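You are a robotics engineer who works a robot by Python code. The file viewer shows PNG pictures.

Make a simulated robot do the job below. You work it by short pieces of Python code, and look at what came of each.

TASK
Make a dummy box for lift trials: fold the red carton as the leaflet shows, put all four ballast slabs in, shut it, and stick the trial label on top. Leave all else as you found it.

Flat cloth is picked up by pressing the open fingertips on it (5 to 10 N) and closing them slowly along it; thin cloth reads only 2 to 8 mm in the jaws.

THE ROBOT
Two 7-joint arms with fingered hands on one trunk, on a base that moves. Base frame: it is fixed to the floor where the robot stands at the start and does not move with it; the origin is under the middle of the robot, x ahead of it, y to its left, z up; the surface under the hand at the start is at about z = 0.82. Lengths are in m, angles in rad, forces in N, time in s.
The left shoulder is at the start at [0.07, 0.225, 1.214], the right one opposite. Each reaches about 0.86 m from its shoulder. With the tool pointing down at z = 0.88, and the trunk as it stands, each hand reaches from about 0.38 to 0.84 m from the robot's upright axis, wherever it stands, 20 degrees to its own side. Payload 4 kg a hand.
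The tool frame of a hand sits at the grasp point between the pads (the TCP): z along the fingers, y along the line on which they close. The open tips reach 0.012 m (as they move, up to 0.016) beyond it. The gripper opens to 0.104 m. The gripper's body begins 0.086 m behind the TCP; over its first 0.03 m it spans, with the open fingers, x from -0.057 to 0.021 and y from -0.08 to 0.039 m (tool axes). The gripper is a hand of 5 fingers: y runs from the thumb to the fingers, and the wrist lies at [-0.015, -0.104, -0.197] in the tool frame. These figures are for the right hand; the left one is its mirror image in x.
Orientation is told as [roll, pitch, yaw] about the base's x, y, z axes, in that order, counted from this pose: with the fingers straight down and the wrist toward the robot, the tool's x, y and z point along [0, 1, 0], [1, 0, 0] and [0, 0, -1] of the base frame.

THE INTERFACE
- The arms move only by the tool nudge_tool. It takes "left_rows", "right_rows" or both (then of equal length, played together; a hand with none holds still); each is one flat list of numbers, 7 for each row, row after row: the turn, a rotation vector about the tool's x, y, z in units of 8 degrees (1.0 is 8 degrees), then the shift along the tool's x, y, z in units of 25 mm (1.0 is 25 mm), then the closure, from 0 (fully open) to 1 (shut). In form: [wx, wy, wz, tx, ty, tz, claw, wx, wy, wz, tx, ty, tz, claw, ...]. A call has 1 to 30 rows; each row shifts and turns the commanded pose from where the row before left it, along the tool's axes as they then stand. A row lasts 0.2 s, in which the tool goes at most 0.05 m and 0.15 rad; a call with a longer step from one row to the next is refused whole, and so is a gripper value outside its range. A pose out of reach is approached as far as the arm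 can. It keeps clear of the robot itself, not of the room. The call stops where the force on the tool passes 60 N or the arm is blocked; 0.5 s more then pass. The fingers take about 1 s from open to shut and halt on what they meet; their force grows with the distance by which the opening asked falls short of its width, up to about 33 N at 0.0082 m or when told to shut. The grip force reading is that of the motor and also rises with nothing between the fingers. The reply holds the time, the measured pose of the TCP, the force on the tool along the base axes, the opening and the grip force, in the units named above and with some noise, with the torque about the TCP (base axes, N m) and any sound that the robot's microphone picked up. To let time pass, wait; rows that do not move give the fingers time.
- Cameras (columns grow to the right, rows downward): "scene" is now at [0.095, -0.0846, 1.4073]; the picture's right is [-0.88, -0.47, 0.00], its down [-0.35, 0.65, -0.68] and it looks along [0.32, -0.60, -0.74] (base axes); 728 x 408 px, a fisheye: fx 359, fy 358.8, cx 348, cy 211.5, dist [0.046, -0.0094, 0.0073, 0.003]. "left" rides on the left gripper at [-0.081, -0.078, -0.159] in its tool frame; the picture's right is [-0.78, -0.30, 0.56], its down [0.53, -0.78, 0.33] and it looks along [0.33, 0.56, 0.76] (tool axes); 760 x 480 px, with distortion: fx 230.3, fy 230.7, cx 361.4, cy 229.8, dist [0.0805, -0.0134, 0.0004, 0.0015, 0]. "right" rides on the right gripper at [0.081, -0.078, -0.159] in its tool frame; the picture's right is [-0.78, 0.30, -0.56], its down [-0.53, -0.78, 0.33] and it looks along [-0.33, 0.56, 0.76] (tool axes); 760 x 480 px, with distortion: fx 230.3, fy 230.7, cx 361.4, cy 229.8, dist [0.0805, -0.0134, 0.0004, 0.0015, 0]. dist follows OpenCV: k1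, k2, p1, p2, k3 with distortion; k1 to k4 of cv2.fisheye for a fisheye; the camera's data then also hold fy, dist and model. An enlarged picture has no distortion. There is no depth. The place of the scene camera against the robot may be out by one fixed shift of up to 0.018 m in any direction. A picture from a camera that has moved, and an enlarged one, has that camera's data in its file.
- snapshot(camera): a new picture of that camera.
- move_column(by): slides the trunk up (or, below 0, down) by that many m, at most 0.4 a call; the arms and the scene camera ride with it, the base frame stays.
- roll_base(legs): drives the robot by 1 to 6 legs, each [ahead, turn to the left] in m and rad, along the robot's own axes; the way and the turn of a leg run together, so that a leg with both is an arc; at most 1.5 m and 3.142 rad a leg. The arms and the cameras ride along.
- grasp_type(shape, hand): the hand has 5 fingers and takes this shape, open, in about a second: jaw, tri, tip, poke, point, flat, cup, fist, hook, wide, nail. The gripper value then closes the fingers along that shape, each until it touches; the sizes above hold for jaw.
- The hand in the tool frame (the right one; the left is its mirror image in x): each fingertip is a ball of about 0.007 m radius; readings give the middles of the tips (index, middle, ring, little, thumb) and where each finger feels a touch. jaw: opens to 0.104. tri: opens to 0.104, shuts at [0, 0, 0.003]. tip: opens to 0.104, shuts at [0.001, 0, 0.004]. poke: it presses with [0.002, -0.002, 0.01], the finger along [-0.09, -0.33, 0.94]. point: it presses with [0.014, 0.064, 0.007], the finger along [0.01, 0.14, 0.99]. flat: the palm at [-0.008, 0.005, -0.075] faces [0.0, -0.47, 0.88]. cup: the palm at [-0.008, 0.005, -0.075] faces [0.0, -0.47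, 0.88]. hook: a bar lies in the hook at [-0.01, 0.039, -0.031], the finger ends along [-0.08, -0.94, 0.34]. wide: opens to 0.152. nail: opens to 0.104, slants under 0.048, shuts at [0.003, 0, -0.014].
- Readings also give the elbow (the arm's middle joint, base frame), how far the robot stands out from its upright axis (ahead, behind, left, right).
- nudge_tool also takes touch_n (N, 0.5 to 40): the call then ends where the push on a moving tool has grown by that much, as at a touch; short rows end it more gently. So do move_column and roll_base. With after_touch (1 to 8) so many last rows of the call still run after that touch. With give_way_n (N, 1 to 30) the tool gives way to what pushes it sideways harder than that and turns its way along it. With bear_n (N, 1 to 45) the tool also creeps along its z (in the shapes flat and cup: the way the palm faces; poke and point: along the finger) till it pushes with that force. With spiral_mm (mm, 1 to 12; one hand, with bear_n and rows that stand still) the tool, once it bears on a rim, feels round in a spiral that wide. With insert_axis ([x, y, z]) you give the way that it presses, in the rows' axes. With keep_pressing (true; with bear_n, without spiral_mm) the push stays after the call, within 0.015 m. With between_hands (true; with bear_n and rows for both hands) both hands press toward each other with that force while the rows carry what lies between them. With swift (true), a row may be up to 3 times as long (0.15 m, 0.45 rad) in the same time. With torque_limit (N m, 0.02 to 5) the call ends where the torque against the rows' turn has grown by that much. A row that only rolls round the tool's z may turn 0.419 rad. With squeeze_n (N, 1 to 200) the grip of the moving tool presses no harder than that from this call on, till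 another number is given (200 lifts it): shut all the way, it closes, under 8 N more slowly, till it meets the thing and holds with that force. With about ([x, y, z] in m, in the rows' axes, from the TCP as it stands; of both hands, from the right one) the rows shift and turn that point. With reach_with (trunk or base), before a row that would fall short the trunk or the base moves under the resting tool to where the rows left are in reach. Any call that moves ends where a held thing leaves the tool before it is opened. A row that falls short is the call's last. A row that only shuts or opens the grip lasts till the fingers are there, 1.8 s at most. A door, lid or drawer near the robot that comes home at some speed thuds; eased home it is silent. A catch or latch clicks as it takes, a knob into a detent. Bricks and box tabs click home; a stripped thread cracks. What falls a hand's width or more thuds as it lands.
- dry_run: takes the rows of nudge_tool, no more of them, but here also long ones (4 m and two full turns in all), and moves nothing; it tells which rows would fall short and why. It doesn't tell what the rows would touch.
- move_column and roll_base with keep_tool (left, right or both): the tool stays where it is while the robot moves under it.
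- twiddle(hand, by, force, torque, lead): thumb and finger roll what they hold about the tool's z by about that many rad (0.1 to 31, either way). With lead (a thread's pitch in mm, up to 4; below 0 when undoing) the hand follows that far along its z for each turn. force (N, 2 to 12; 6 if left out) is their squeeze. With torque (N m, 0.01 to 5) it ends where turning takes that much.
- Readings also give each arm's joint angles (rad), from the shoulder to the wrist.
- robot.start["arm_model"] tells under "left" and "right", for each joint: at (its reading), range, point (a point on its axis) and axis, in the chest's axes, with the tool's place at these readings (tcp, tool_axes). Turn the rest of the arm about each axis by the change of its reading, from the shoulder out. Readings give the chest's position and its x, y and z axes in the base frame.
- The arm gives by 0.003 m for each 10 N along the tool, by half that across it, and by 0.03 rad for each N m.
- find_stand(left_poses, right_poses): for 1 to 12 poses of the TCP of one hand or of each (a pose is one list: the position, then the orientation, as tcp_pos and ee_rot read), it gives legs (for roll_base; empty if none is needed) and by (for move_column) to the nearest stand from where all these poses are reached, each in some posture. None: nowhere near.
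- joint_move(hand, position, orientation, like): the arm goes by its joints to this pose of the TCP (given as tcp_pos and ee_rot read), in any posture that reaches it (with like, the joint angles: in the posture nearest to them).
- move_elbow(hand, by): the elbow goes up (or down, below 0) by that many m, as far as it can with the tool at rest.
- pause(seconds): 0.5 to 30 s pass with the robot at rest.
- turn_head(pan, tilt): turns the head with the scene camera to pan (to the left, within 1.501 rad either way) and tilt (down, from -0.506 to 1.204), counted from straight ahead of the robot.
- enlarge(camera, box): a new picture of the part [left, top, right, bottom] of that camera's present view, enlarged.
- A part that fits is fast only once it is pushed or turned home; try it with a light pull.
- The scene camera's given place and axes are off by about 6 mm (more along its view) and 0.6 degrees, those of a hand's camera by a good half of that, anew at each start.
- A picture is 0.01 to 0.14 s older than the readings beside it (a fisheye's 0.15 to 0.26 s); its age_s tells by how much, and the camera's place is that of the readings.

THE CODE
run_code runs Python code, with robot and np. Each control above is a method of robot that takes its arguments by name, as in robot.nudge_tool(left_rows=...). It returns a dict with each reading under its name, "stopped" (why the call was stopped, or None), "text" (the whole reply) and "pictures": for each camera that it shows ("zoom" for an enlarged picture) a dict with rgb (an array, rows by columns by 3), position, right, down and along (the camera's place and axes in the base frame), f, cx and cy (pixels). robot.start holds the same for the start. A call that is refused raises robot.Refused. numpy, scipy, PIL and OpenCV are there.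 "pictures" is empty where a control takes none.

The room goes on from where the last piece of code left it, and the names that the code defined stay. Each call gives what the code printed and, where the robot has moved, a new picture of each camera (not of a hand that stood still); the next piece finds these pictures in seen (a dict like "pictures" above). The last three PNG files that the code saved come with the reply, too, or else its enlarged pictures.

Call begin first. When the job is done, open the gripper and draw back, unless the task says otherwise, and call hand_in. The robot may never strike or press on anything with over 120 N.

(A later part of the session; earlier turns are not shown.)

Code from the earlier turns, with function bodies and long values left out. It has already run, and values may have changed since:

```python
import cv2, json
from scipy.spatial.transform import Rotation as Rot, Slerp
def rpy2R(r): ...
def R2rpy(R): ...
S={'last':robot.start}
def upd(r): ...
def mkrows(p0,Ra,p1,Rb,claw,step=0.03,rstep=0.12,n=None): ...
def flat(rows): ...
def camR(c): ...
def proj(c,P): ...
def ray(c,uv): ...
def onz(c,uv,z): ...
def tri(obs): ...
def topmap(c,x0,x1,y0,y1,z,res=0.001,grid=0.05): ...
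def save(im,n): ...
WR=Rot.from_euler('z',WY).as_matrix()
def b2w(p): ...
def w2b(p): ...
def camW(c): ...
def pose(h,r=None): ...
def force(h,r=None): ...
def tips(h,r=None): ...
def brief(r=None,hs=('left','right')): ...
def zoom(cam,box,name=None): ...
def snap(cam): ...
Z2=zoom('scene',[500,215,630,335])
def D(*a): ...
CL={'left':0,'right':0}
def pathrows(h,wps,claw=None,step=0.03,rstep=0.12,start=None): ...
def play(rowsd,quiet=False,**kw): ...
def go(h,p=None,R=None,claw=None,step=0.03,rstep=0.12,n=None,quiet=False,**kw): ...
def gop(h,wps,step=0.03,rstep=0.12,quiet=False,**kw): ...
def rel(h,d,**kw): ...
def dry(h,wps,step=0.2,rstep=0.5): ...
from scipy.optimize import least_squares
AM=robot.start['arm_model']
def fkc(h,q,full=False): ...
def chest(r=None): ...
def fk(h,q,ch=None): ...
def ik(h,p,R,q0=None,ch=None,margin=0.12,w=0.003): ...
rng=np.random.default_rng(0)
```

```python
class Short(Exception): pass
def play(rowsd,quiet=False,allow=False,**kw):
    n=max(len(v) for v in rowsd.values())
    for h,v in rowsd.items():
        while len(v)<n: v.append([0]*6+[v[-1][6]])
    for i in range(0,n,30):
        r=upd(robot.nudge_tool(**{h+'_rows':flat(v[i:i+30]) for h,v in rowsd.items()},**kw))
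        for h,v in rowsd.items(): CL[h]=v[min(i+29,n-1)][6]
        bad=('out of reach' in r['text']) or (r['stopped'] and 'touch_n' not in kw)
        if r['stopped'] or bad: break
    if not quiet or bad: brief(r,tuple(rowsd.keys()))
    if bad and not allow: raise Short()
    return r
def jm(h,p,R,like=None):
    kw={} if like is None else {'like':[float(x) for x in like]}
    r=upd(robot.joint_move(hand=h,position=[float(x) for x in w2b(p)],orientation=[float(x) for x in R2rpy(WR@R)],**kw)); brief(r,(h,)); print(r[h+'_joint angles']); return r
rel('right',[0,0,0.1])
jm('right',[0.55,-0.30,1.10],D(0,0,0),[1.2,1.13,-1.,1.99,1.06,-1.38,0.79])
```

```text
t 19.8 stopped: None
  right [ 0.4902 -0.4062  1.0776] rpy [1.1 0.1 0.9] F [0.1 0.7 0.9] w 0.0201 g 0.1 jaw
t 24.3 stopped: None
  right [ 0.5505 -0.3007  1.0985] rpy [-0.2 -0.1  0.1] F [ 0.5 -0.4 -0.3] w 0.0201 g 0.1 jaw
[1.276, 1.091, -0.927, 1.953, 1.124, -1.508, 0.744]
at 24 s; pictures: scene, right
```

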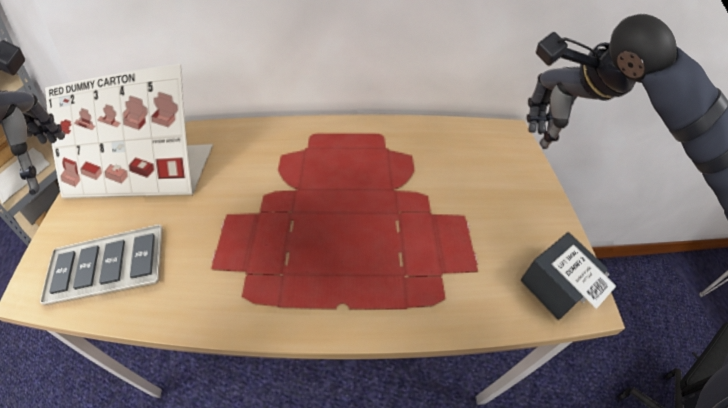

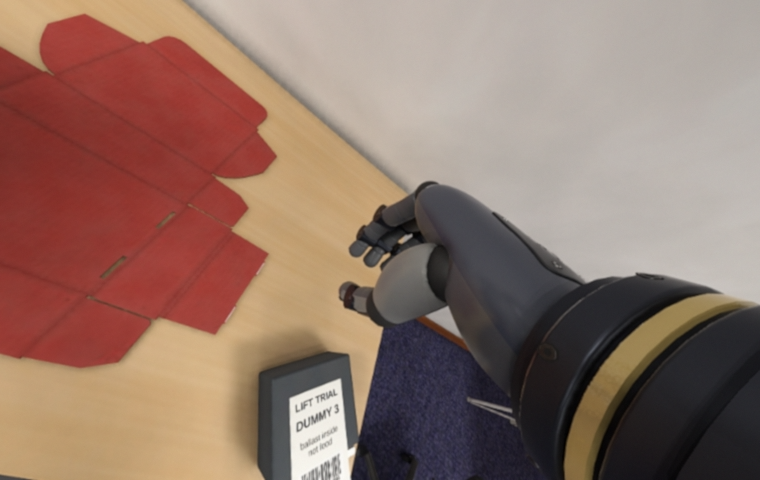

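```python
gop('right',[([0.70,-0.27,1.0],D(0,0,0),0.8),([0.70,-0.27,0.875],)])
r=rel('right',[0,0,-0.06],step=0.003,touch_n=2)
r=upd(robot.pause(seconds=0.5)); brief(); print(tips('right'))
```

```text
t 27.2 stopped: None
  right [ 0.7003 -0.2692  0.875 ] rpy [-0.1 -0.1 -0.1] F [-0.2 -0.3  0. ] w 0.0201 g 0.0 jaw
t 31.0 stopped: stopped in row 17 (right hand): the force on the tool changed by as much as was asked; the commanded pose now lies on the row's line, as far along as the tool got
  right [ 0.6998 -0.2697  0.8325] rpy [-0.2  0.1  0.1] F [-0.3  0.4  0.1] w 0.0197 g 0.0 jaw
  >> right_touch: [-, -, -, -, [0.0035, -0.0225, 0.0134]]
  >> stopped in row 17 (right hand): the force on the tool changed by as much as was asked; the commanded pose now lies on the row's line, as far along as the tool got
t 31.5 stopped: None
  left [0.4522 0.4199 1.1497] rpy [-0.1  0.  17.5] F [-0.6  1.2  0.3] w 0.1037 g 0.1 jaw
  right [ 0.6998 -0.2697  0.8325] rpy [-0.2 -0.1 -0.1] F [-0.5 -0.6  0.1] w 0.0197 g 0.1 jaw
  >> left_mean force: [0.22, 0.0, -0.24]
  >> right_mean force: [-0.28, 0.14, 0.84]
  >> right_touch: [-, -, -, -, [0.0041, -0.0219, 0.012]]
[[ 0.7163 -0.2632  0.8281]
 [ 0.7166 -0.2806  0.8284]
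 [ 0.7182 -0.2966  0.8323]
 [ 0.7199 -0.3127  0.8444]
 [ 0.6815 -0.2699  0.8295]]
at 31 s; pictures: scene, right
```

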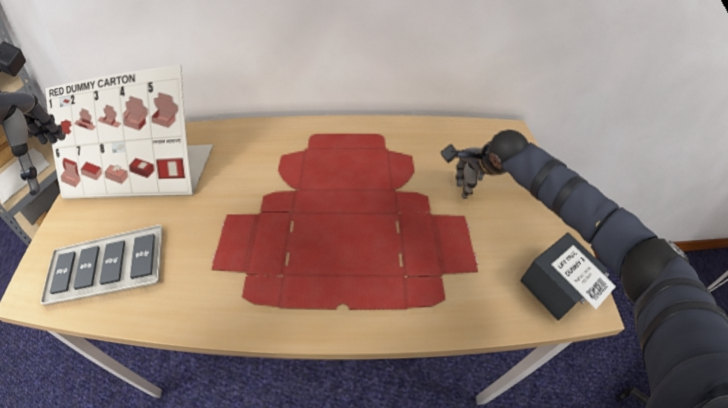

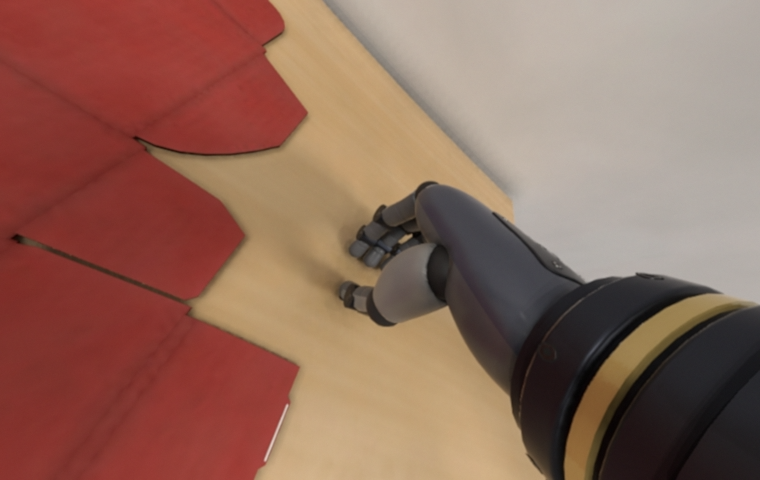

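```python
ZT=0.820
zoom('right',[120,110,330,320])
zoom('right',[160,290,360,480])
rel('right',[0,0,0.10])
r=upd(robot.grasp_type(shape='nail',hand='right')); CL['right']=0; print(r['right_fingertips'])
for c in (0.3,0.5,0.6,0.7,0.8,0.9,1.0):
    r=go('right',claw=c,quiet=True); print(c,r['right_width'],r['right_fingertips'])
r=go('right',claw=0.7)
zoom('right',[300,170,460,330])
```

```text
t 32.7 stopped: None
  right [ 0.7005 -0.2698  0.9343] rpy [-0.2 -0.1 -0.1] F [0.1 0.1 0.4] w 0.0195 g 0.1 jaw
[[-0.0006, 0.0586, 0.0038], [-0.009, -0.0042, -0.0437], [-0.0249, -0.0078, -0.0512], [-0.0362, -0.0092, -0.0593], [-0.0003, -0.0599, 0.0018]]
0.3 0.0716 [[0.0007, 0.0435, 0.0037], [-0.0093, -0.003, -0.0476], [-0.0251, -0.0068, -0.0555], [-0.0365, -0.008, -0.0628], [0.0008, -0.0444, 0.0024]]
0.5 0.0511 [[0.0008, 0.0301, -0.0121], [-0.0082, -0.0042, -0.0482], [-0.0251, -0.0068, -0.0555], [-0.0356, -0.008, -0.0617], [0.0005, -0.0311, -0.0119]]
0.6 0.0415 [[0.0012, 0.0265, -0.0145], [-0.0097, -0.0045, -0.0472], [-0.0254, -0.0078, -0.0549], [-0.0356, -0.008, -0.0617], [0.0013, -0.0279, -0.0147]]
0.7 0.0308 [[0.002, 0.0219, -0.0144], [-0.0097, -0.0045, -0.0472], [-0.0254, -0.0078, -0.0549], [-0.0366, -0.0072, -0.0616], [0.0021, -0.0228, -0.0148]]
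0.8 0.02 [[0.0031, 0.0168, -0.0136], [-0.0097, -0.0045, -0.0472], [-0.0247, -0.0068, -0.055], [-0.0362, -0.0077, -0.0619], [0.0021, -0.0183, -0.0155]]
0.9 0.0103 [[0.0042, 0.0123, -0.0138], [-0.0097, -0.0045, -0.0472], [-0.0251, -0.007, -0.0551], [-0.0362, -0.0077, -0.0619], [0.0031, -0.0118, -0.0161]]
1.0 0.0001 [[0.0027, 0.0045, -0.013], [-0.0097, -0.0045, -0.0472], [-0.0251, -0.007, -0.0551], [-0.0362, -0.0077, -0.0619], [0.0031, -0.0063, -0.016]]
t 42.5 stopped: None
  right [ 0.7009 -0.2699  0.9342] rpy [-0.2 -0.1 -0.1] F [ 0.2 -0.5  0. ] w 0.0314 g 0.2 nail
  >> left_mean force: [-0.08, 0.17, -0.18]
  >> right_mean force: [-0.12, 0.2, -0.33]
at 43 s; pictures: scene, right, 032_zoom.png, 033_zoom.png, 044_zoom.png
```

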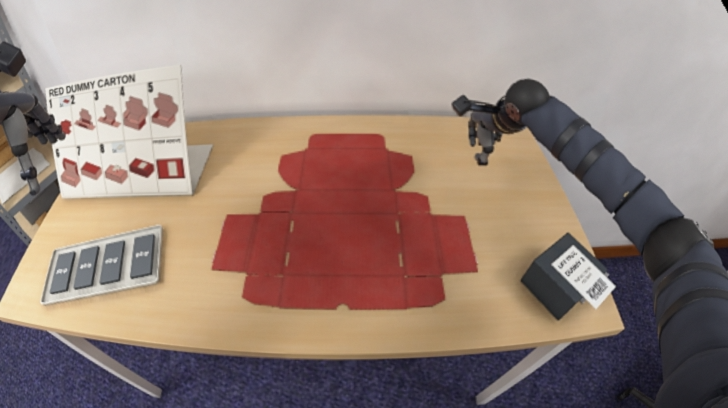

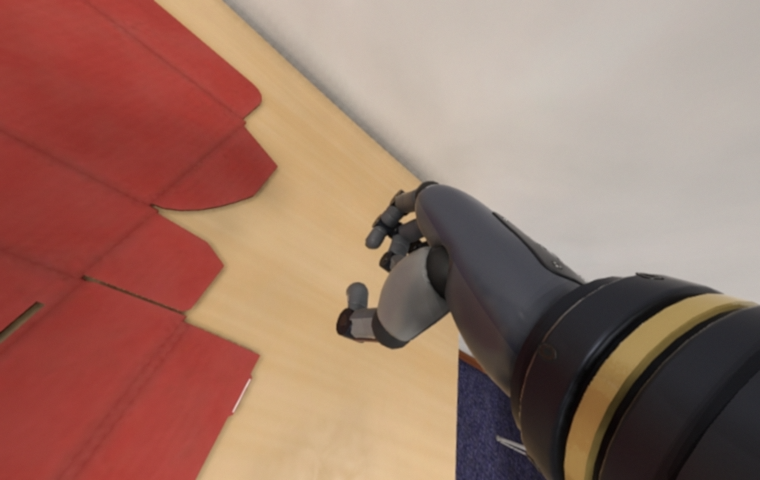

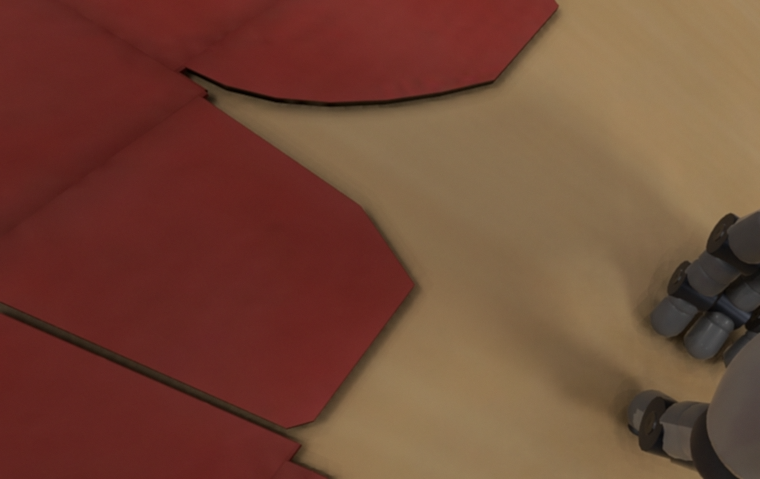

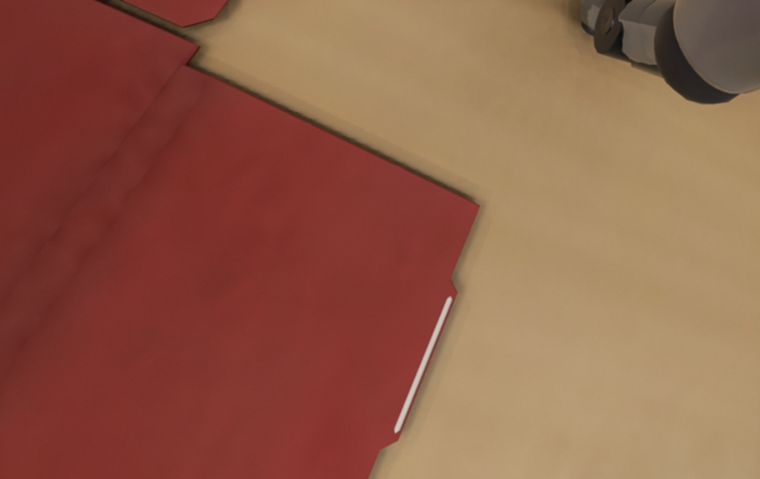

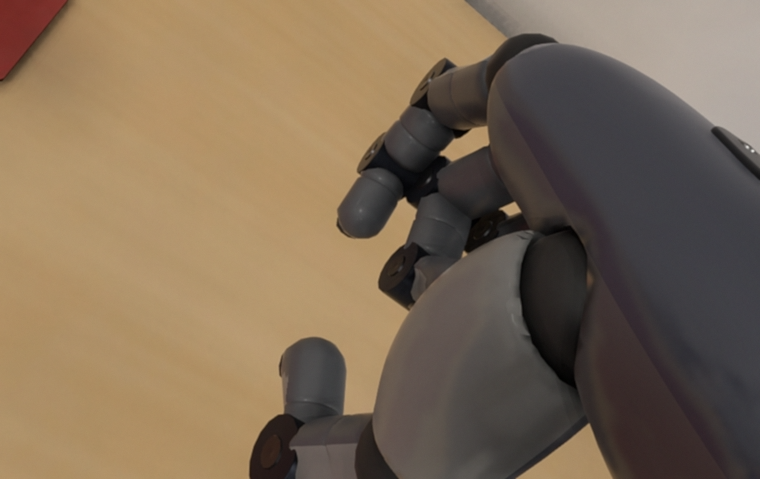

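```python
def frame(x=None,y=None,z=None):
    n=lambda v:np.asarray(v,float)/np.linalg.norm(v)
    if z is not None and y is not None: z=n(z);x=n(np.cross(y,z));y=np.cross(z,x)
    elif z is not None and x is not None: z=n(z);y=n(np.cross(z,x));x=np.cross(y,z)
    else: x=n(x);z=n(np.cross(x,y));y=np.cross(z,x)
    return np.array([x,y,z]).T
cs=snap('scene');P=np.array([0.50,0.0,1.08]);xd=cs['position']-P
Rv=frame(x=xd,y=[0.7,0.5,0.7])
print(Rv,np.degrees(R2rpy(Rv)))
print(ik('right',P,Rv))
dry('right',[([0.6,-0.2,1.08],),(P,Rv)])
```

```text
[[-0.7369  0.6029 -0.3058]
 [-0.0013  0.4511  0.8925]
 [ 0.676   0.6581 -0.3316]] [ 63.8671 -41.1528  36.8084]
(array([ 0.4778,  0.2607, -0.2637,  1.6734,  1.8735, -1.1186, -0.339 ]), np.float64(4.452920116628112e-05), np.float64(0.0005421475956993301))
every row is in reach
right fingertips at the last pose, as now bent (base frame): [[0.588, -0.15, 1.101], [0.572, -0.189, 1.088], [0.581, -0.202, 1.077], [0.587, -0.212, 1.071], [0.553, -0.16, 1.071]]
at 43 s; pictures: scene
```

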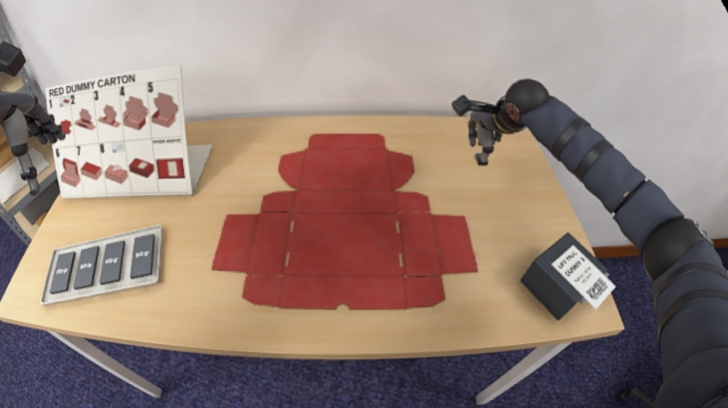

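```python
gop('right',[([0.6,-0.2,1.08],),(P,Rv)],step=0.04)
def zoomP(cam,Ps,pad=10,name=None,c=None):
    c=c or snap(cam);uv=proj(c,np.array(Ps));lo=np.nanmin(uv,0)-pad;hi=np.nanmax(uv,0)+pad
    H,W_=c['rgb'].shape[:2]
    return zoom(cam,[max(0,lo[0]),max(0,lo[1]),min(W_,hi[0]),min(H,hi[1])],name)
def planemap(c,o,a,b,ra,rb,res=0.0005,grid=0.02):
    A=np.arange(ra[0],ra[1],res);B=np.arange(rb[0],rb[1],res)
    Pts=o+B[:,None,None]*b+A[None,:,None]*a
    uv=np.nan_to_num(proj(c,Pts),nan=-10).astype(np.float32)
    im=cv2.remap(c['rgb'],uv[...,0],uv[...,1],cv2.INTER_CUBIC)
    if grid:
        ov=im.copy()
        for g in np.arange(np.ceil(ra[0]/grid)*grid,ra[1],grid):
            j=int(round((g-ra[0])/res));cv2.line(ov,(j,0),(j,len(B)),(0,255,255),1);cv2.putText(im,'%d'%round(g*1000),(j+1,10),0,0.35,(0,0,255),1)
        for g in np.arange(np.ceil(rb[0]/grid)*grid,rb[1],grid):
            i=int(round((g-rb[0])/res));cv2.line(ov,(0,i),(len(A),i),(0,255,255),1);cv2.putText(im,'%d'%round(g*1000),(1,i-1),0,0.35,(0,0,255),1)
        im=cv2.addWeighted(im,0.75,ov,0.25,0)
    return im
def side(label):
    robot.pause(seconds=0.5);p,R=pose('right')
    z=zoomP('scene',[p+R@[0,a,b] for a in(-0.1,0.12) for b in(-0.15,0.03)],pad=0)
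    im=planemap(z,p,R[:,1],R[:,2],(-0.1,0.12),(-0.15,0.03))
    for t in S['last']['right_fingertips']: cv2.circle(im,(int((t[1]+0.1)/0.0005),int((t[2]+0.15)/0.0005)),2,(255,0,0),-1)
    cv2.putText(im,label,(250,30),0,0.6,(255,255,0),2);print(label,S['last']['right_fingertips']);return im
def shape(h,s):
    r=upd(robot.grasp_type(shape=s,hand=h));CL[h]=0;return r
ims=[]
go('right',claw=0.55,quiet=True);ims.append(side('nail .55'))
go('right',claw=0.95,quiet=True);ims.append(side('nail .95'))
shape('right','tip');ims.append(side('tip 0'))
go('right',claw=0.9,quiet=True);ims.append(side('tip .9'))
shape('right','poke');ims.append(side('poke'))
shape('right','point');ims.append(side('point'))
shape('right','flat');ims.append(side('flat'))
shape('right','hook');ims.append(side('hook'))
shape('right','wide');ims.append(side('wide'))
shape('right','jaw');ims.append(side('jaw 0'))
go('right',claw=0.5,quiet=True);ims.append(side('jaw .5'))
go('right',claw=0.95,quiet=True);ims.append(side('jaw .95'))
save(np.vstack([np.hstack(ims[0:3]),np.hstack(ims[3:6])]),'h1.png');save(np.vstack([np.hstack(ims[6:9]),np.hstack(ims[9:12])]),'h2.png')
```

```text
t 46.8 stopped: None
  right [0.4994 0.     1.0798] rpy [ 64.1 -41.3  36.6] F [-0.7 -0.6 -0.3] w 0.0315 g 0.0 nail
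nail .55 [[0.0012, 0.0309, -0.0134], [-0.0082, -0.0039, -0.0468], [-0.0251, -0.007, -0.0551], [-0.0362, -0.0077, -0.0619], [0.0006, -0.0313, -0.0146]]
nail .95 [[0.0041, 0.01, -0.013], [-0.0093, -0.0044, -0.0469], [-0.0251, -0.007, -0.0551], [-0.0362, -0.0077, -0.0619], [0.0031, -0.0112, -0.0153]]
tip 0 [[-0.001, 0.057, 0.0031], [-0.0093, -0.0044, -0.0469], [-0.0251, -0.007, -0.0551], [-0.0362, -0.0077, -0.0619], [-0.0002, -0.0588, 0.0016]]
tip .9 [[0.0002, 0.0115, 0.0039], [-0.0093, -0.0044, -0.0469], [-0.0251, -0.007, -0.0551], [-0.037, -0.0078, -0.0616], [-0.0005, -0.0131, 0.0029]]
poke [[0.0003, 0.0042, 0.0048], [-0.0092, -0.0034, -0.0453], [-0.0258, -0.0069, -0.0512], [-0.0389, -0.0088, -0.0556], [0.0134, 0.0009, -0.039]]
point [[0.0142, 0.0654, -0.0013], [-0.0095, -0.0072, -0.0552], [-0.0251, -0.0107, -0.0577], [-0.0371, -0.0102, -0.061], [0.019, 0.0332, -0.0264]]
flat [[0.0116, 0.0947, -0.0207], [-0.0115, 0.1009, -0.0134], [-0.0322, 0.0924, -0.0177], [-0.0548, 0.0677, -0.0289], [0.0414, 0.0566, -0.0469]]
hook [[0.0077, 0.0353, -0.0134], [-0.0106, 0.0405, -0.0078], [-0.029, 0.0343, -0.0136], [-0.0471, 0.0244, -0.0297], [0.0485, 0.0517, -0.0431]]
wide [[0.0056, 0.0808, -0.014], [-0.0113, 0.0818, -0.0129], [-0.0267, 0.078, -0.0143], [-0.0463, 0.0755, -0.0347], [0.0059, -0.0776, -0.0102]]
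jaw 0 [[0.0062, 0.0599, 0.0031], [-0.0116, 0.0597, 0.0027], [-0.0265, 0.0629, -0.001], [-0.0427, 0.0588, -0.0213], [0.0016, -0.0615, 0.0018]]
jaw .5 [[0.0054, 0.0333, 0.0038], [-0.0109, 0.034, 0.0035], [-0.0271, 0.0344, 0.0002], [-0.0427, 0.0354, -0.0118], [-0.0001, -0.0322, 0.0031]]
jaw .95 [[0.0065, 0.0095, 0.0036], [-0.0114, 0.0092, 0.0041], [-0.0264, 0.0096, -0.0003], [-0.0433, 0.0124, -0.0121], [0.0003, -0.0107, 0.0035]]
at 69 s; pictures: scene, right, h1.png, h2.png
```

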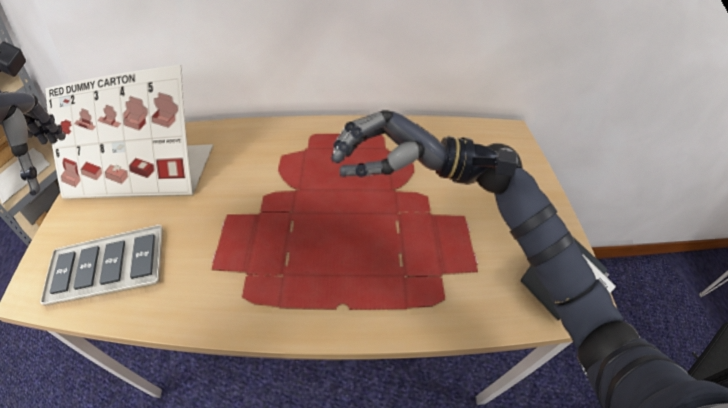

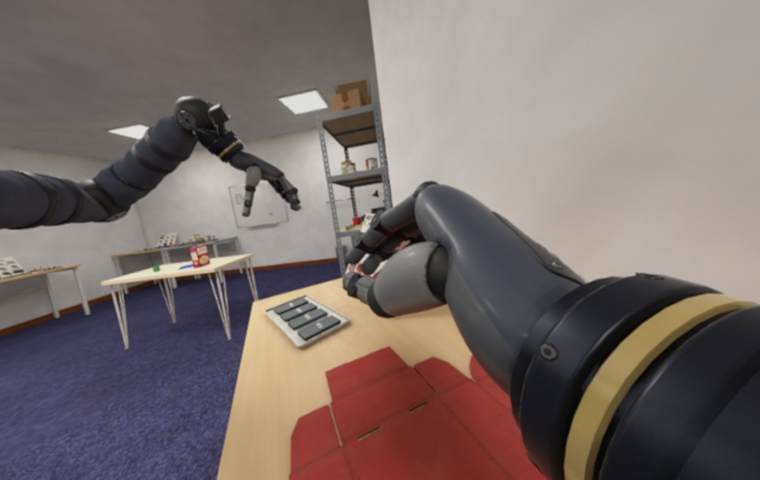

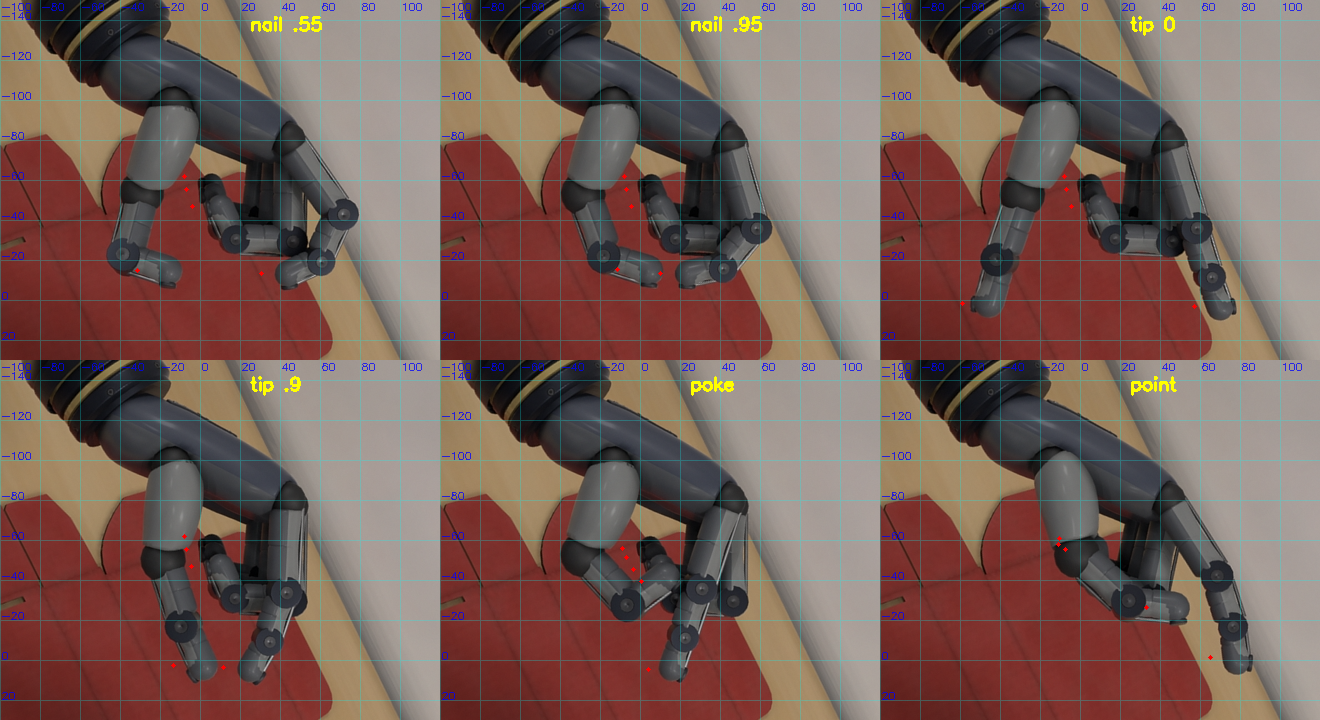

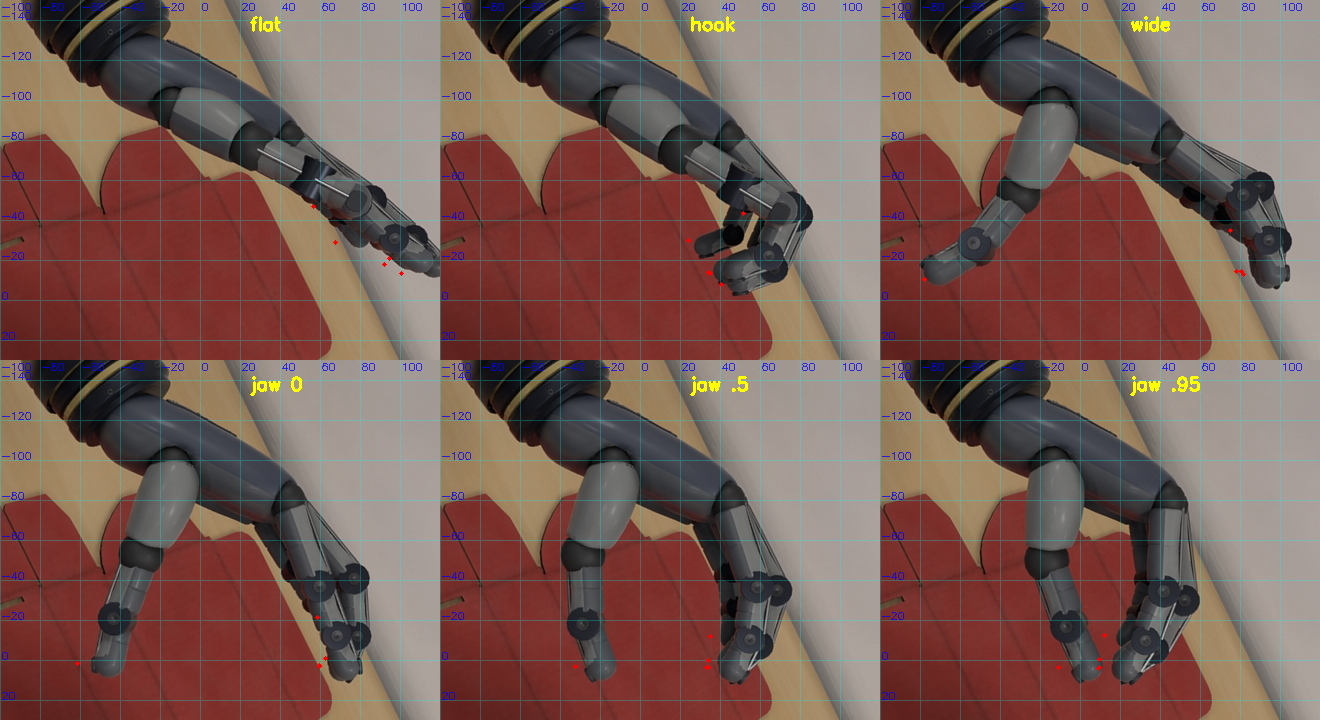

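```python
CAL=[]
def grab(h):
    upd(robot.pause(seconds=0.5)); CAL.append((h,snap(h)))
for p,a in [([0.55,-0.12,1.05],(0,0,0)),([0.52,-0.12,0.95],(0,0,30)),([0.70,-0.15,0.98],(0,10,10)),([0.50,-0.22,0.98],(15,0,-15))]:
    go('right',p,D(*a),0.8,step=0.04,quiet=True);grab('right')
go('right',[0.55,-0.33,1.05],D(0,0,0),step=0.04)
for p,a in [([0.52,0.15,1.08],(0,0,0)),([0.52,0.12,0.95],(0,0,-30)),([0.70,0.12,0.98],(0,10,-10)),([0.50,0.22,0.98],(-15,0,15))]:
    go('left',p,D(*a),0.8,step=0.04,quiet=True);grab('left')
go('left',[0.50,0.33,1.05],D(0,0,0),step=0.04)
upd(robot.pause(seconds=0.5))
CAL.append(('scene',zoom('scene',[200,70,490,360])))
save(np.vstack([np.hstack([cv2.resize(CAL[i][1]['rgb'],(380,240)) for i in r]) for r in (range(4),range(4,8))]),'cal.png')
```

```text
t 79.6 stopped: None
  right [ 0.5506 -0.3291  1.0512] rpy [-0.4  0.3  0.2] F [-0.6  0.1 -0.7] w 0.0204 g 0.1 jaw
t 89.8 stopped: None
  left [0.5028 0.33   1.0487] rpy [-0.   0.1 -0. ] F [ 0.5  1.  -0.3] w 0.0213 g 0.1 jaw
at 90 s; pictures: scene, right, left, cal.png
```

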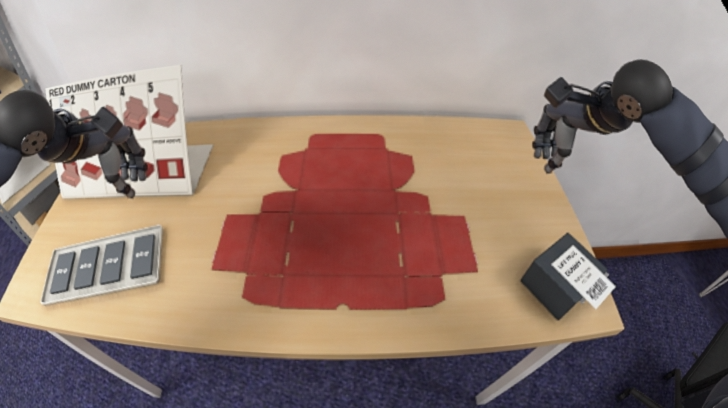

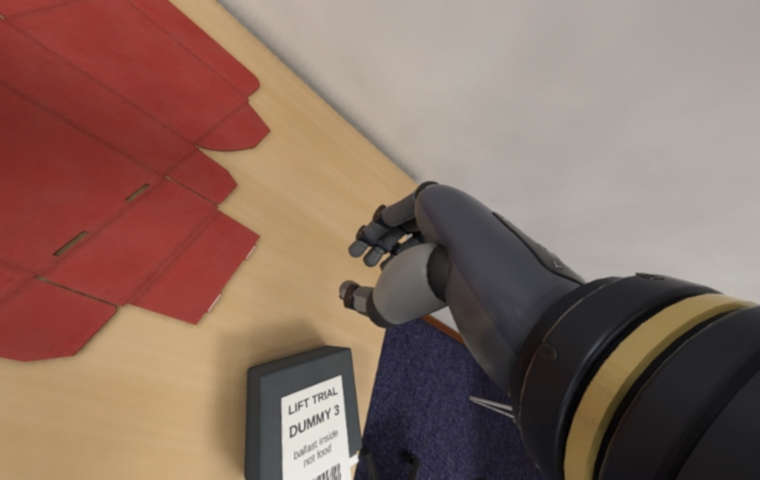

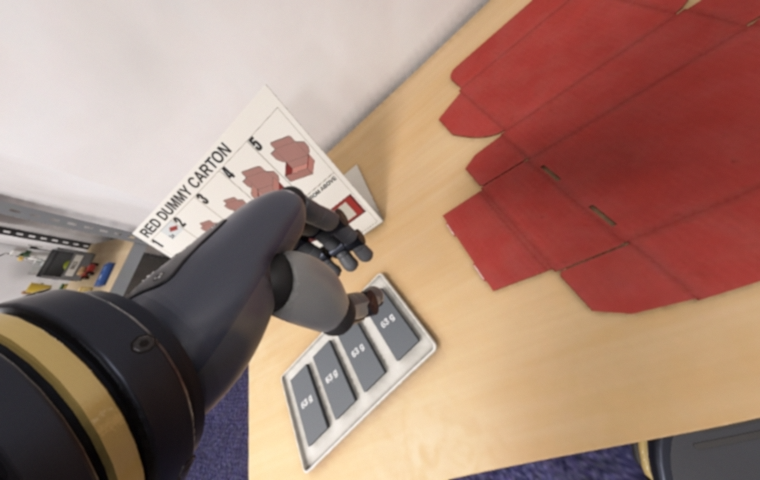

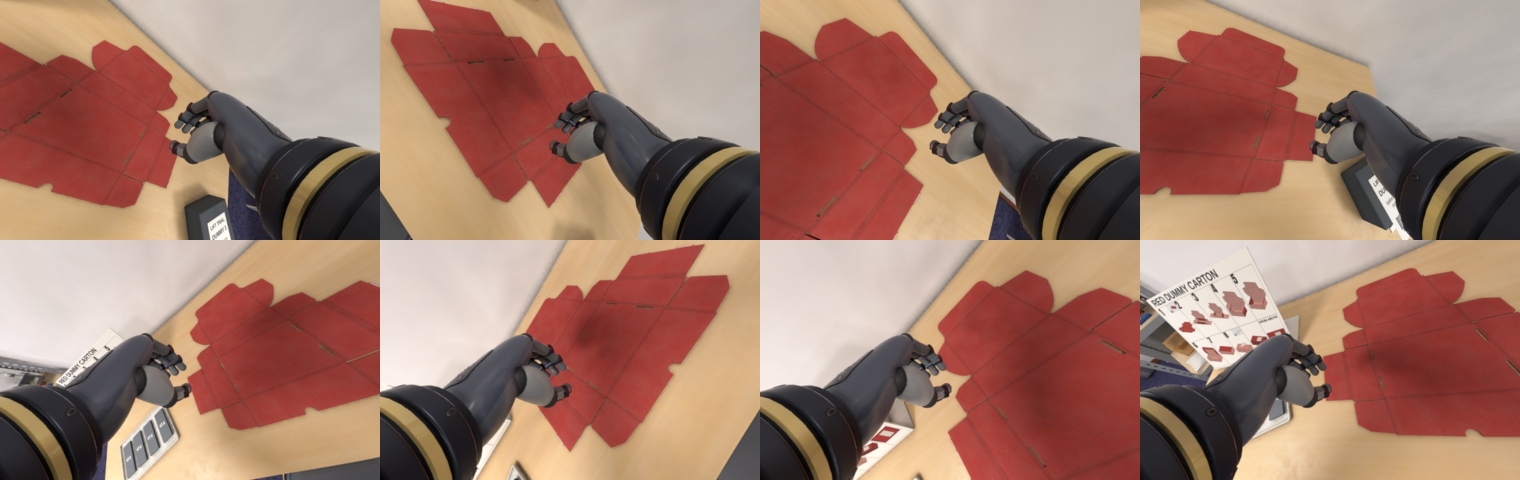

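```python
half=np.array([(-0.1476,0.012),(-0.1476,0.114),(-0.145,0.114),(-0.141,0.161),(-0.128,0.1866),(-0.083,0.1866),(-0.079,0.1874),(-0.0745,0.1944),(-0.0715,0.261),(0.0715,0.261),(0.0745,0.1944),(0.079,0.1874),(0.083,0.1866),(0.129,0.1866),(0.141,0.162),(0.145,0.114),(0.149,0.108),(0.153,0.122),(0.165,0.139),(0.187,0.154),(0.214,0.166),(0.271,0.166),(0.292,0.107),(0.299,0.106),(0.299,0.101),(0.341,0.101),(0.355,0.096),(0.362,0.082)])
outl=np.vstack([half,half[::-1]*[1,-1]])
def redmask(im):
    f=im.astype(float);return (f[...,0]>1.65*f[...,1])&(f[...,0]>1.5*f[...,2])&(f[...,0]>45)
def rays(c,UV): return np.array([ray(c,u) for u in UV])
def edgepts(c,n=250):
    im=c['rgb'];f=im.astype(float);m=redmask(im).astype(np.uint8)
    cs,_=cv2.findContours(m,cv2.RETR_EXTERNAL,cv2.CHAIN_APPROX_NONE);k=max(cs,key=cv2.contourArea)[:,0,:]
    g=cv2.GaussianBlur(f[...,1].astype(np.float32),(0,0),0.7);ms=cv2.GaussianBlur(cv2.drawContours(np.zeros_like(m),[k],-1,1,-1).astype(np.float32),(0,0),2.5)
    gy,gx=np.gradient(ms);out=[]
    for u,v in k[::max(1,len(k)//n)]:
        if u<8 or v<8 or u>im.shape[1]-9 or v>im.shape[0]-9: continue
        nn=-np.array([gx[v,u],gy[v,u]]);nn/=np.linalg.norm(nn)+1e-9
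        t=np.arange(-4,5.01,0.25);xs=(u+t*nn[0]).astype(np.float32);ys=(v+t*nn[1]).astype(np.float32)
        pr=cv2.remap(g,xs[None],ys[None],cv2.INTER_LINEAR)[0]
        if pr[-1]<pr[0]+45: continue
        mid=pr[0]*0.55+pr[-1]*0.45;i=np.where(pr>mid)[0][0]
        out.append([xs[i],ys[i]])
    return np.array(out)
OB=[]
for h,c in CAL:
    uv=edgepts(c);OB.append((h,c,rays(c,uv)@camR(c).T))
def segd(Pp,poly):
    A=poly;B=np.roll(poly,-1,0);d=B-A
    t=np.clip(((Pp[:,None]-A)*d).sum(-1)/(d*d).sum(-1),0,1);e=Pp[:,None]-(A+t[...,None]*d);dd=np.linalg.norm(e,axis=-1);i=dd.argmin(1)
    ee=e[np.arange(len(Pp)),i];s=np.sign(d[i,0]*ee[:,1]-d[i,1]*ee[:,0]);return dd.min(1)*s
def corr(c,x):
    d=dict(c);M=camR(c).T;d['position']=c['position']+M@x[:3];M2=M@Rot.from_rotvec(x[3:]).as_matrix()
    d['right'],d['down'],d['along']=M2.T;return d
def res(x,ret=False):
    out=[];cx={'left':x[5:11],'right':x[11:17],'scene':x[17:23]}
    poly=outl*x[3:5];cc,ss=np.cos(x[2]),np.sin(x[2]);poly=poly@np.array([[cc,ss],[-ss,cc]])+x[:2]
    for h,c,rc in OB:
        d=corr(c,cx[h]);rw=rc@camR(d);Pp=d['position']+rw*((0.8215-d['position'][2])/rw[:,2])[:,None]
        out.append((segd(Pp[:,:2],poly)-x[23])/0.001)
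    if ret: return out
    pri=np.r_[x[5:8]/0.003,x[8:11]/0.006,x[11:14]/0.003,x[14:17]/0.006,x[17:20]/0.012,x[20:23]/0.01]*3
    return np.r_[np.concatenate(out),pri]
x0=np.zeros(24);x0[:5]=[0.572,0.007,0,1,1]
s=least_squares(res,x0,loss='soft_l1',x_scale=0.01);X=s.x
print(X[:5],X[23]);print(X[5:11],X[11:17],X[17:23],sep='\n');print([np.median(np.abs(o)).round(2) for o in res(X,True)])
print('scene shift W',camR(CAL[-1][1]).T@X[17:20])
```

```text
[ 0.5577  0.0031 -0.0073  0.9884  0.989 ] -0.000472336480647595
[ 0.0022 -0.0002  0.0043  0.0011 -0.0029  0.0009]
[-0.0021  0.0022  0.0037  0.0026  0.0049 -0.0039]
[ 0.009   0.0135  0.0044  0.0006 -0.0056  0.0029]
[np.float64(0.34), np.float64(0.84), np.float64(0.69), np.float64(0.5), np.float64(0.88), np.float64(0.51), np.float64(0.81), np.float64(0.67), np.float64(0.4)]
scene shift W [-0.0072 -0.009  -0.0123]
at 90 s; pictures: none, as the robot has not moved
```

```python
SCSH=camR(CAL[-1][1]).T@X[17:20];XC={'left':X[5:11].copy(),'right':X[11:17].copy(),'scene':np.r_[0,0,0,X[20:23]]}
def fix(cam,c):
    d=corr(camW(c),XC[cam])
    if cam=='scene': d['position']=d['position']+SCSH
    return d
def snap(cam): return fix(cam,robot.snapshot(camera=cam)['pictures'][cam])
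def zoom(cam,box,name=None):
    z=fix(cam,robot.enlarge(camera=cam,box=[int(b) for b in box])['pictures']['zoom'])
    if name: save(z['rgb'],name)
    return z
K=dict(x=0.5577,y=0.0031,th=np.degrees(-0.0073),F=0,B=0,EFL=0,EFR=0,EBL=0,EBR=0,L=0,WL=0,WR=0,T=0,OL=0,OR=0,GL=0,GR=0,IL=0,IR=0)
HA,HB,HW,HE=0.077,0.1147,0.069,0.1127
def TT(t=(0,0,0),ax=None,ang=0):
    M=np.eye(4);M[:3,3]=t
    if ax is not None: M[:3,:3]=Rot.from_rotvec(np.array(ax,float)*np.radians(ang)).as_matrix()
    return M
def frames(k):
    f={};f['floor']=TT((k['x'],k['y'],0.821+k.get('dz',0)),(0,0,1),k['th'])@TT(ax=(1,0,0),ang=k.get('rx',0))@TT(ax=(0,1,0),ang=k.get('ry',0))
    f['F']=f['floor']@TT((-HA,0,0),(0,1,0),k['F']);f['B']=f['floor']@TT((HA,0,0),(0,-1,0),k['B'])
    f['L']=f['B']@TT((0.0685,0,0),(0,-1,0),k['L']);f['T']=f['L']@TT((0.150,0,0),(0,-1,0),k['T'])
    for s,n in((1,'L'),(-1,'R')):
        f['EF'+n]=f['F']@TT((0,s*HE,0),(s,0,0),k['EF'+n]);f['EB'+n]=f['B']@TT((0,s*HE,0),(s,0,0),k['EB'+n])
        f['W'+n]=f['L']@TT((0,s*0.1048,0),(s,0,0),k['W'+n])
        f['O'+n]=f['floor']@TT((0,s*HB,0),(s,0,0),k['O'+n]);f['G'+n]=f['O'+n]@TT((0,s*0.0705,0),(s,0,0),k['G'+n]);f['I'+n]=f['G'+n]@TT((0,s*0.007,0),(s,0,0),k['I'+n])
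    return f
def sym(h): h=np.array(h,float);return np.vstack([h,h[::-1]*[1,-1]])
PL={'floor':sym([(-HA,HB),(HA,HB)]),'F':sym([(-0.058,0.0),(-0.061,0.008),(-HW,0.011),(-HW,HE),(0,HE)]),'B':sym([(0,HE),(0.0685,HE)]),'L':sym([(0,0.1048),(0.15,0.1048)]),'T':sym([(0,0.1),(0.042,0.1),(0.055,0.095),(0.062,0.081)])}
ear=np.array([(0.003,0),(0.066,0),(0.062,0.047),(0.050,0.072),(0.004,0.072)])
for s,n in((1,'L'),(-1,'R')):
    PL['EF'+n]=ear*[-1,s];PL['EB'+n]=ear*[1,s]
    PL['W'+n]=np.array([(0.002,0),(0.006,0.016),(0.018,0.033),(0.040,0.048),(0.066,0.059),(0.1225,0.059),(0.143,0)])*[1,s]
    PL['O'+n]=np.array([(-0.078,0),(0.078,0),(0.078,0.0705),(-0.078,0.0705)])*[1,s]
    PL['G'+n]=np.array([(-0.0736,0),(0.0736,0),(0.0736,0.007),(-0.0736,0.007)])*[1,s]
    PL['I'+n]=np.array([(-0.0736,0),(0.0736,0),(0.071,0.066),(0.055,0.066),(0.054,0.069),(0.027,0.069),(0.026,0.066),(-0.026,0.066),(-0.027,0.069),(-0.054,0.069),(-0.055,0.066),(-0.071,0.066)])*[1,s]
def pt(name,a,b,c=0,k=None): return (frames(k or K)[name]@[a,b,c,1])[:3]
def polys(k=None):
    f=frames(k or K);return {n:(np.c_[p,np.zeros(len(p)),np.ones(len(p))]@f[n].T)[:,:3] for n,p in PL.items()}
def overlay(c,k=None,im=None,col=(0,255,255),only=None):
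    im=c['rgb'].copy() if im is None else im
    for n,p in polys(k).items():
        if only and n not in only: continue
        q=np.vstack([np.linspace(p[i],p[(i+1)%len(p)],8) for i in range(len(p))]);uv=proj(c,q)
        for a,b in zip(uv[:-1],uv[1:]):
            if np.isfinite(a).all() and np.isfinite(b).all() and np.abs(a).max()<5000 and np.abs(b).max()<5000: cv2.line(im,tuple((a*8).astype(int)),tuple((b*8).astype(int)),col,1,cv2.LINE_AA,3)
    for h in('left','right'):
        for t in proj(c,tips(h)):
            if np.isfinite(t).all() and np.abs(t).max()<5000: cv2.circle(im,tuple(t.astype(int)),2,(0,255,0),-1)
    return im
Z=zoom('scene',[200,70,490,360]);save(overlay(Z),'o.png')
print(onz(Z,(364,715),0.82))
cs=snap('scene');print([onz(cs,u,0.82) for u in[(345,355),(620,327),(3,318),(345,115),(523,119)]])
```

```text
[0.3181 0.0003 0.82  ]
[array([ 0.3312, -0.0003,  0.82  ]), array([ 0.3419, -0.5355,  0.82  ]), array([0.3252, 0.7648, 0.82  ]), array([1.0081, 0.0072, 0.82  ]), array([ 1.0206, -0.5399,  0.82  ])]
at 90 s; pictures: o.png
```

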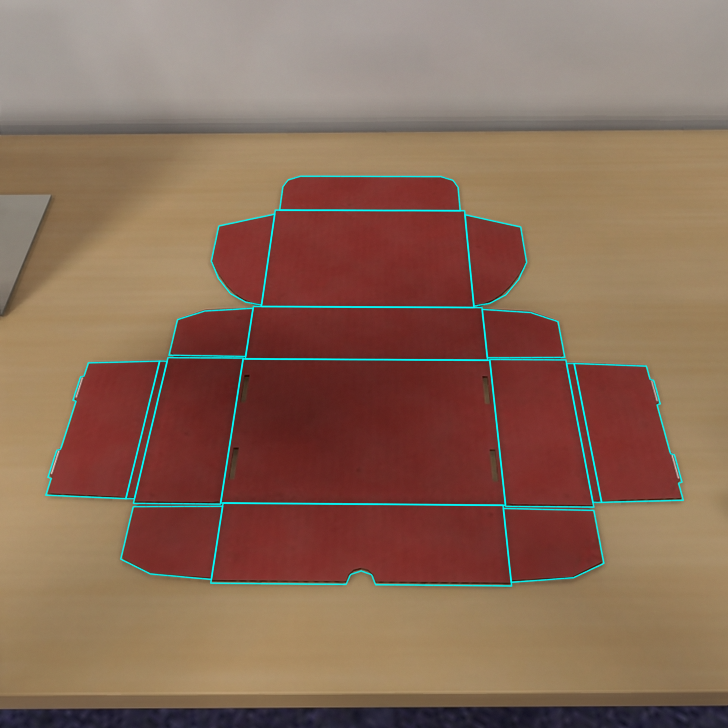

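```python
def still(h,n=3,**kw): return play({h:[[0]*6+[CL[h]] for _ in range(n)]},**kw)
def press(h,N=8,n=5,quiet=False): return still(h,n,quiet=quiet,bear_n=N,keep_pressing=True)
RL=D(0,0,-90)
dry('left',[([0.585,0.06,0.95],RL),([0.585,0.06,0.835],)])
gop('left',[([0.585,0.06,0.95],RL,0.4),([0.585,0.06,0.845],)],step=0.035)
rel('left',[0,0,-0.02],step=0.002,touch_n=2)
press('left',10)
print(S['last']['left_joint angles'],b2w(S['last']['left_elbow']))
shape('right','nail')
RN=D(0,-4,0);print(RN)
dry('right',[([0.425,-0.07,0.93],RN),([0.425,-0.07,0.82],)])
```

```text
every row is in reach
left fingertips at the last pose, as now bent (base frame): [[0.662, -0.134, 0.833], [0.677, -0.142, 0.833], [0.692, -0.148, 0.837], [0.706, -0.157, 0.849], [0.682, -0.105, 0.834]]
t 94.2 stopped: None
  left [0.5822 0.0589 0.8471] rpy [ -0.2   0.1 -90.1] F [0.1 0.1 0.7] w 0.0603 g 0.0 jaw
t 96.4 stopped: stopped in row 9 (left hand): the force on the tool changed by as much as was asked; the commanded pose now lies on the row's line, as far along as the tool got
  left [0.5836 0.0591 0.8355] rpy [ -0.1  -0.1 -90.1] F [0.2 0.4 0.3] w 0.0605 g 0.1 jaw
  >> left_touch: [-, [0.0065, 0.038, 0.0127], -, -, -]
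  >> stopped in row 9 (left hand): the force on the tool changed by as much as was asked; the commanded pose now lies on the row's line, as far along as the tool got
t 97.9 stopped: None
  left [0.5834 0.0586 0.835 ] rpy [  0.3  -0.2 -90.3] F [-0.9  0.4 11.3] w 0.062 g 0.1 jaw
  >> left_mean force: [-0.24, 0.46, 8.31]
  >> left_still pressing with: 10
  >> left_touch: [[-0.0096, 0.0416, 0.0124], [0.0082, 0.0362, 0.0121], -, -, [-0.0032, -0.0452, 0.0101]]
  >> right_mean force: [0.22, 0.08, 0.0]
[1.045, 0.405, -1.203, 1.136, 1.639, -1.126, -1.072] [0.3457 0.3351 1.0654]
[[ 0.      0.9976  0.0698]
 [ 1.      0.      0.    ]
 [ 0.      0.0698 -0.9976]]
every row is in reach
right fingertips at the last pose, as now bent (base frame): [[0.53, -0.199, 0.82], [0.467, -0.181, 0.864], [0.457, -0.194, 0.872], [0.451, -0.205, 0.878], [0.423, -0.152, 0.813]]
at 99 s; pictures: scene, right, left
```

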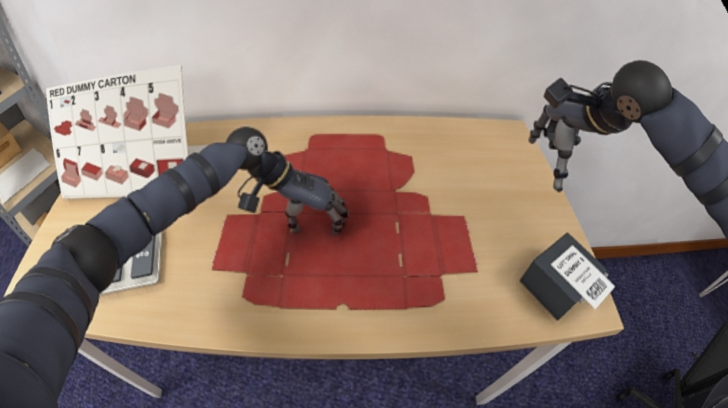

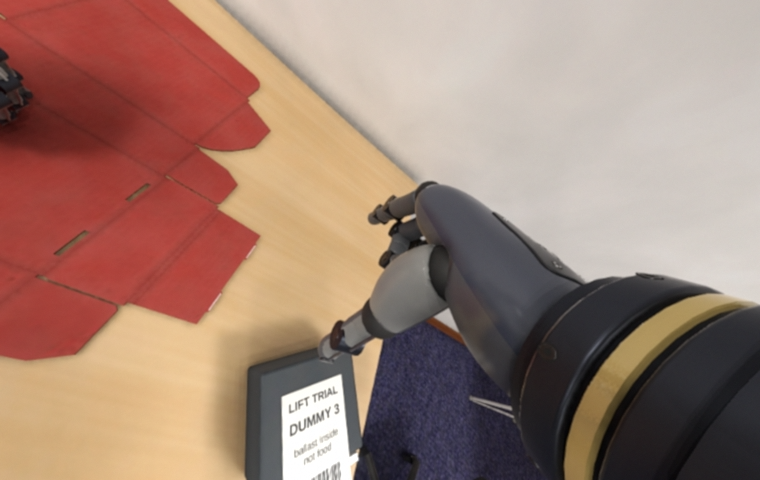

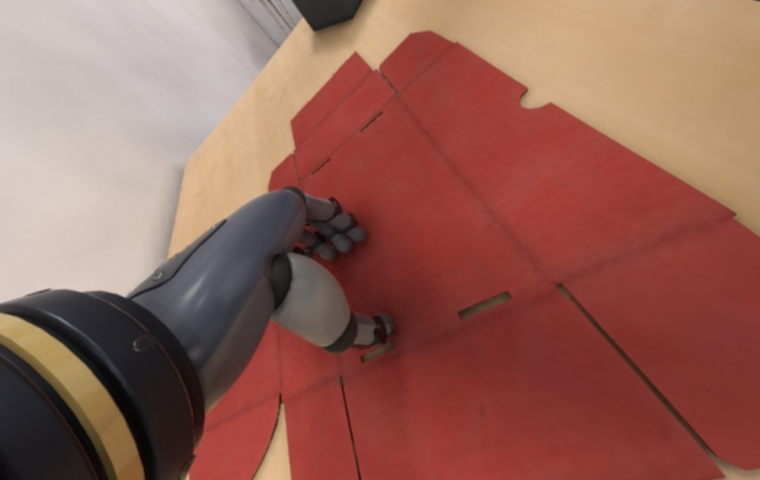

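```python
RN=D(0,-7,0)
gop('right',[([0.425,-0.07,0.95],RN,0.55),([0.425,-0.07,0.835],)],step=0.035)
print(tips('right'))
rel('right',[0,0,-0.025],step=0.002,touch_n=1.5)
print(tips('right'))
t=tips('right')[4]
zoomP('left',[t+[0.04,0.02,0.03],t-[0.03,0.03,0.01]],pad=10)
zoomP('right',[t+[0.06,0.02,0.03],t-[0.03,0.03,0.01]],pad=10)
```

```text
t 102.8 stopped: None
  right [ 0.4246 -0.0707  0.8349] rpy [-0.3 -7.   0.1] F [0.3 0.  1.1] w 0.0471 g 0.1 nail
  >> left_still pressing with: 10
  >> left_touch: [[-0.0099, 0.0398, 0.0116], [0.0072, 0.0365, 0.0126], -, -, [-0.0033, -0.0385, 0.0115]]
[[ 0.4537 -0.0694  0.8516]
 [ 0.4144 -0.0804  0.8811]
 [ 0.4114 -0.0948  0.8889]
 [ 0.409  -0.1074  0.8959]
 [ 0.3926 -0.0697  0.8453]]
t 105.6 stopped: stopped in row 11 (right hand): the force on the tool changed by as much as was asked; the commanded pose now lies on the row's line, as far along as the tool got
  right [ 0.4246 -0.0692  0.8176] rpy [-0.3 -6.9  0.1] F [ 0.3 -0.3  0.2] w 0.0471 g 0.0 nail
  >> left_still pressing with: 10
  >> left_touch: [[-0.009, 0.0403, 0.012], [0.0087, 0.0359, 0.0126], -, -, [-0.0039, -0.0389, 0.0112]]
  >> stopped in row 11 (right hand): the force on the tool changed by as much as was asked; the commanded pose now lies on the row's line, as far along as the tool got
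[[ 0.4537 -0.0679  0.8342]
 [ 0.4144 -0.0789  0.8639]
 [ 0.4115 -0.0933  0.8716]
 [ 0.4091 -0.1058  0.8786]
 [ 0.3921 -0.0679  0.8288]]
at 106 s; pictures: scene, right, left, 140_zoom.png, 142_zoom.png
```

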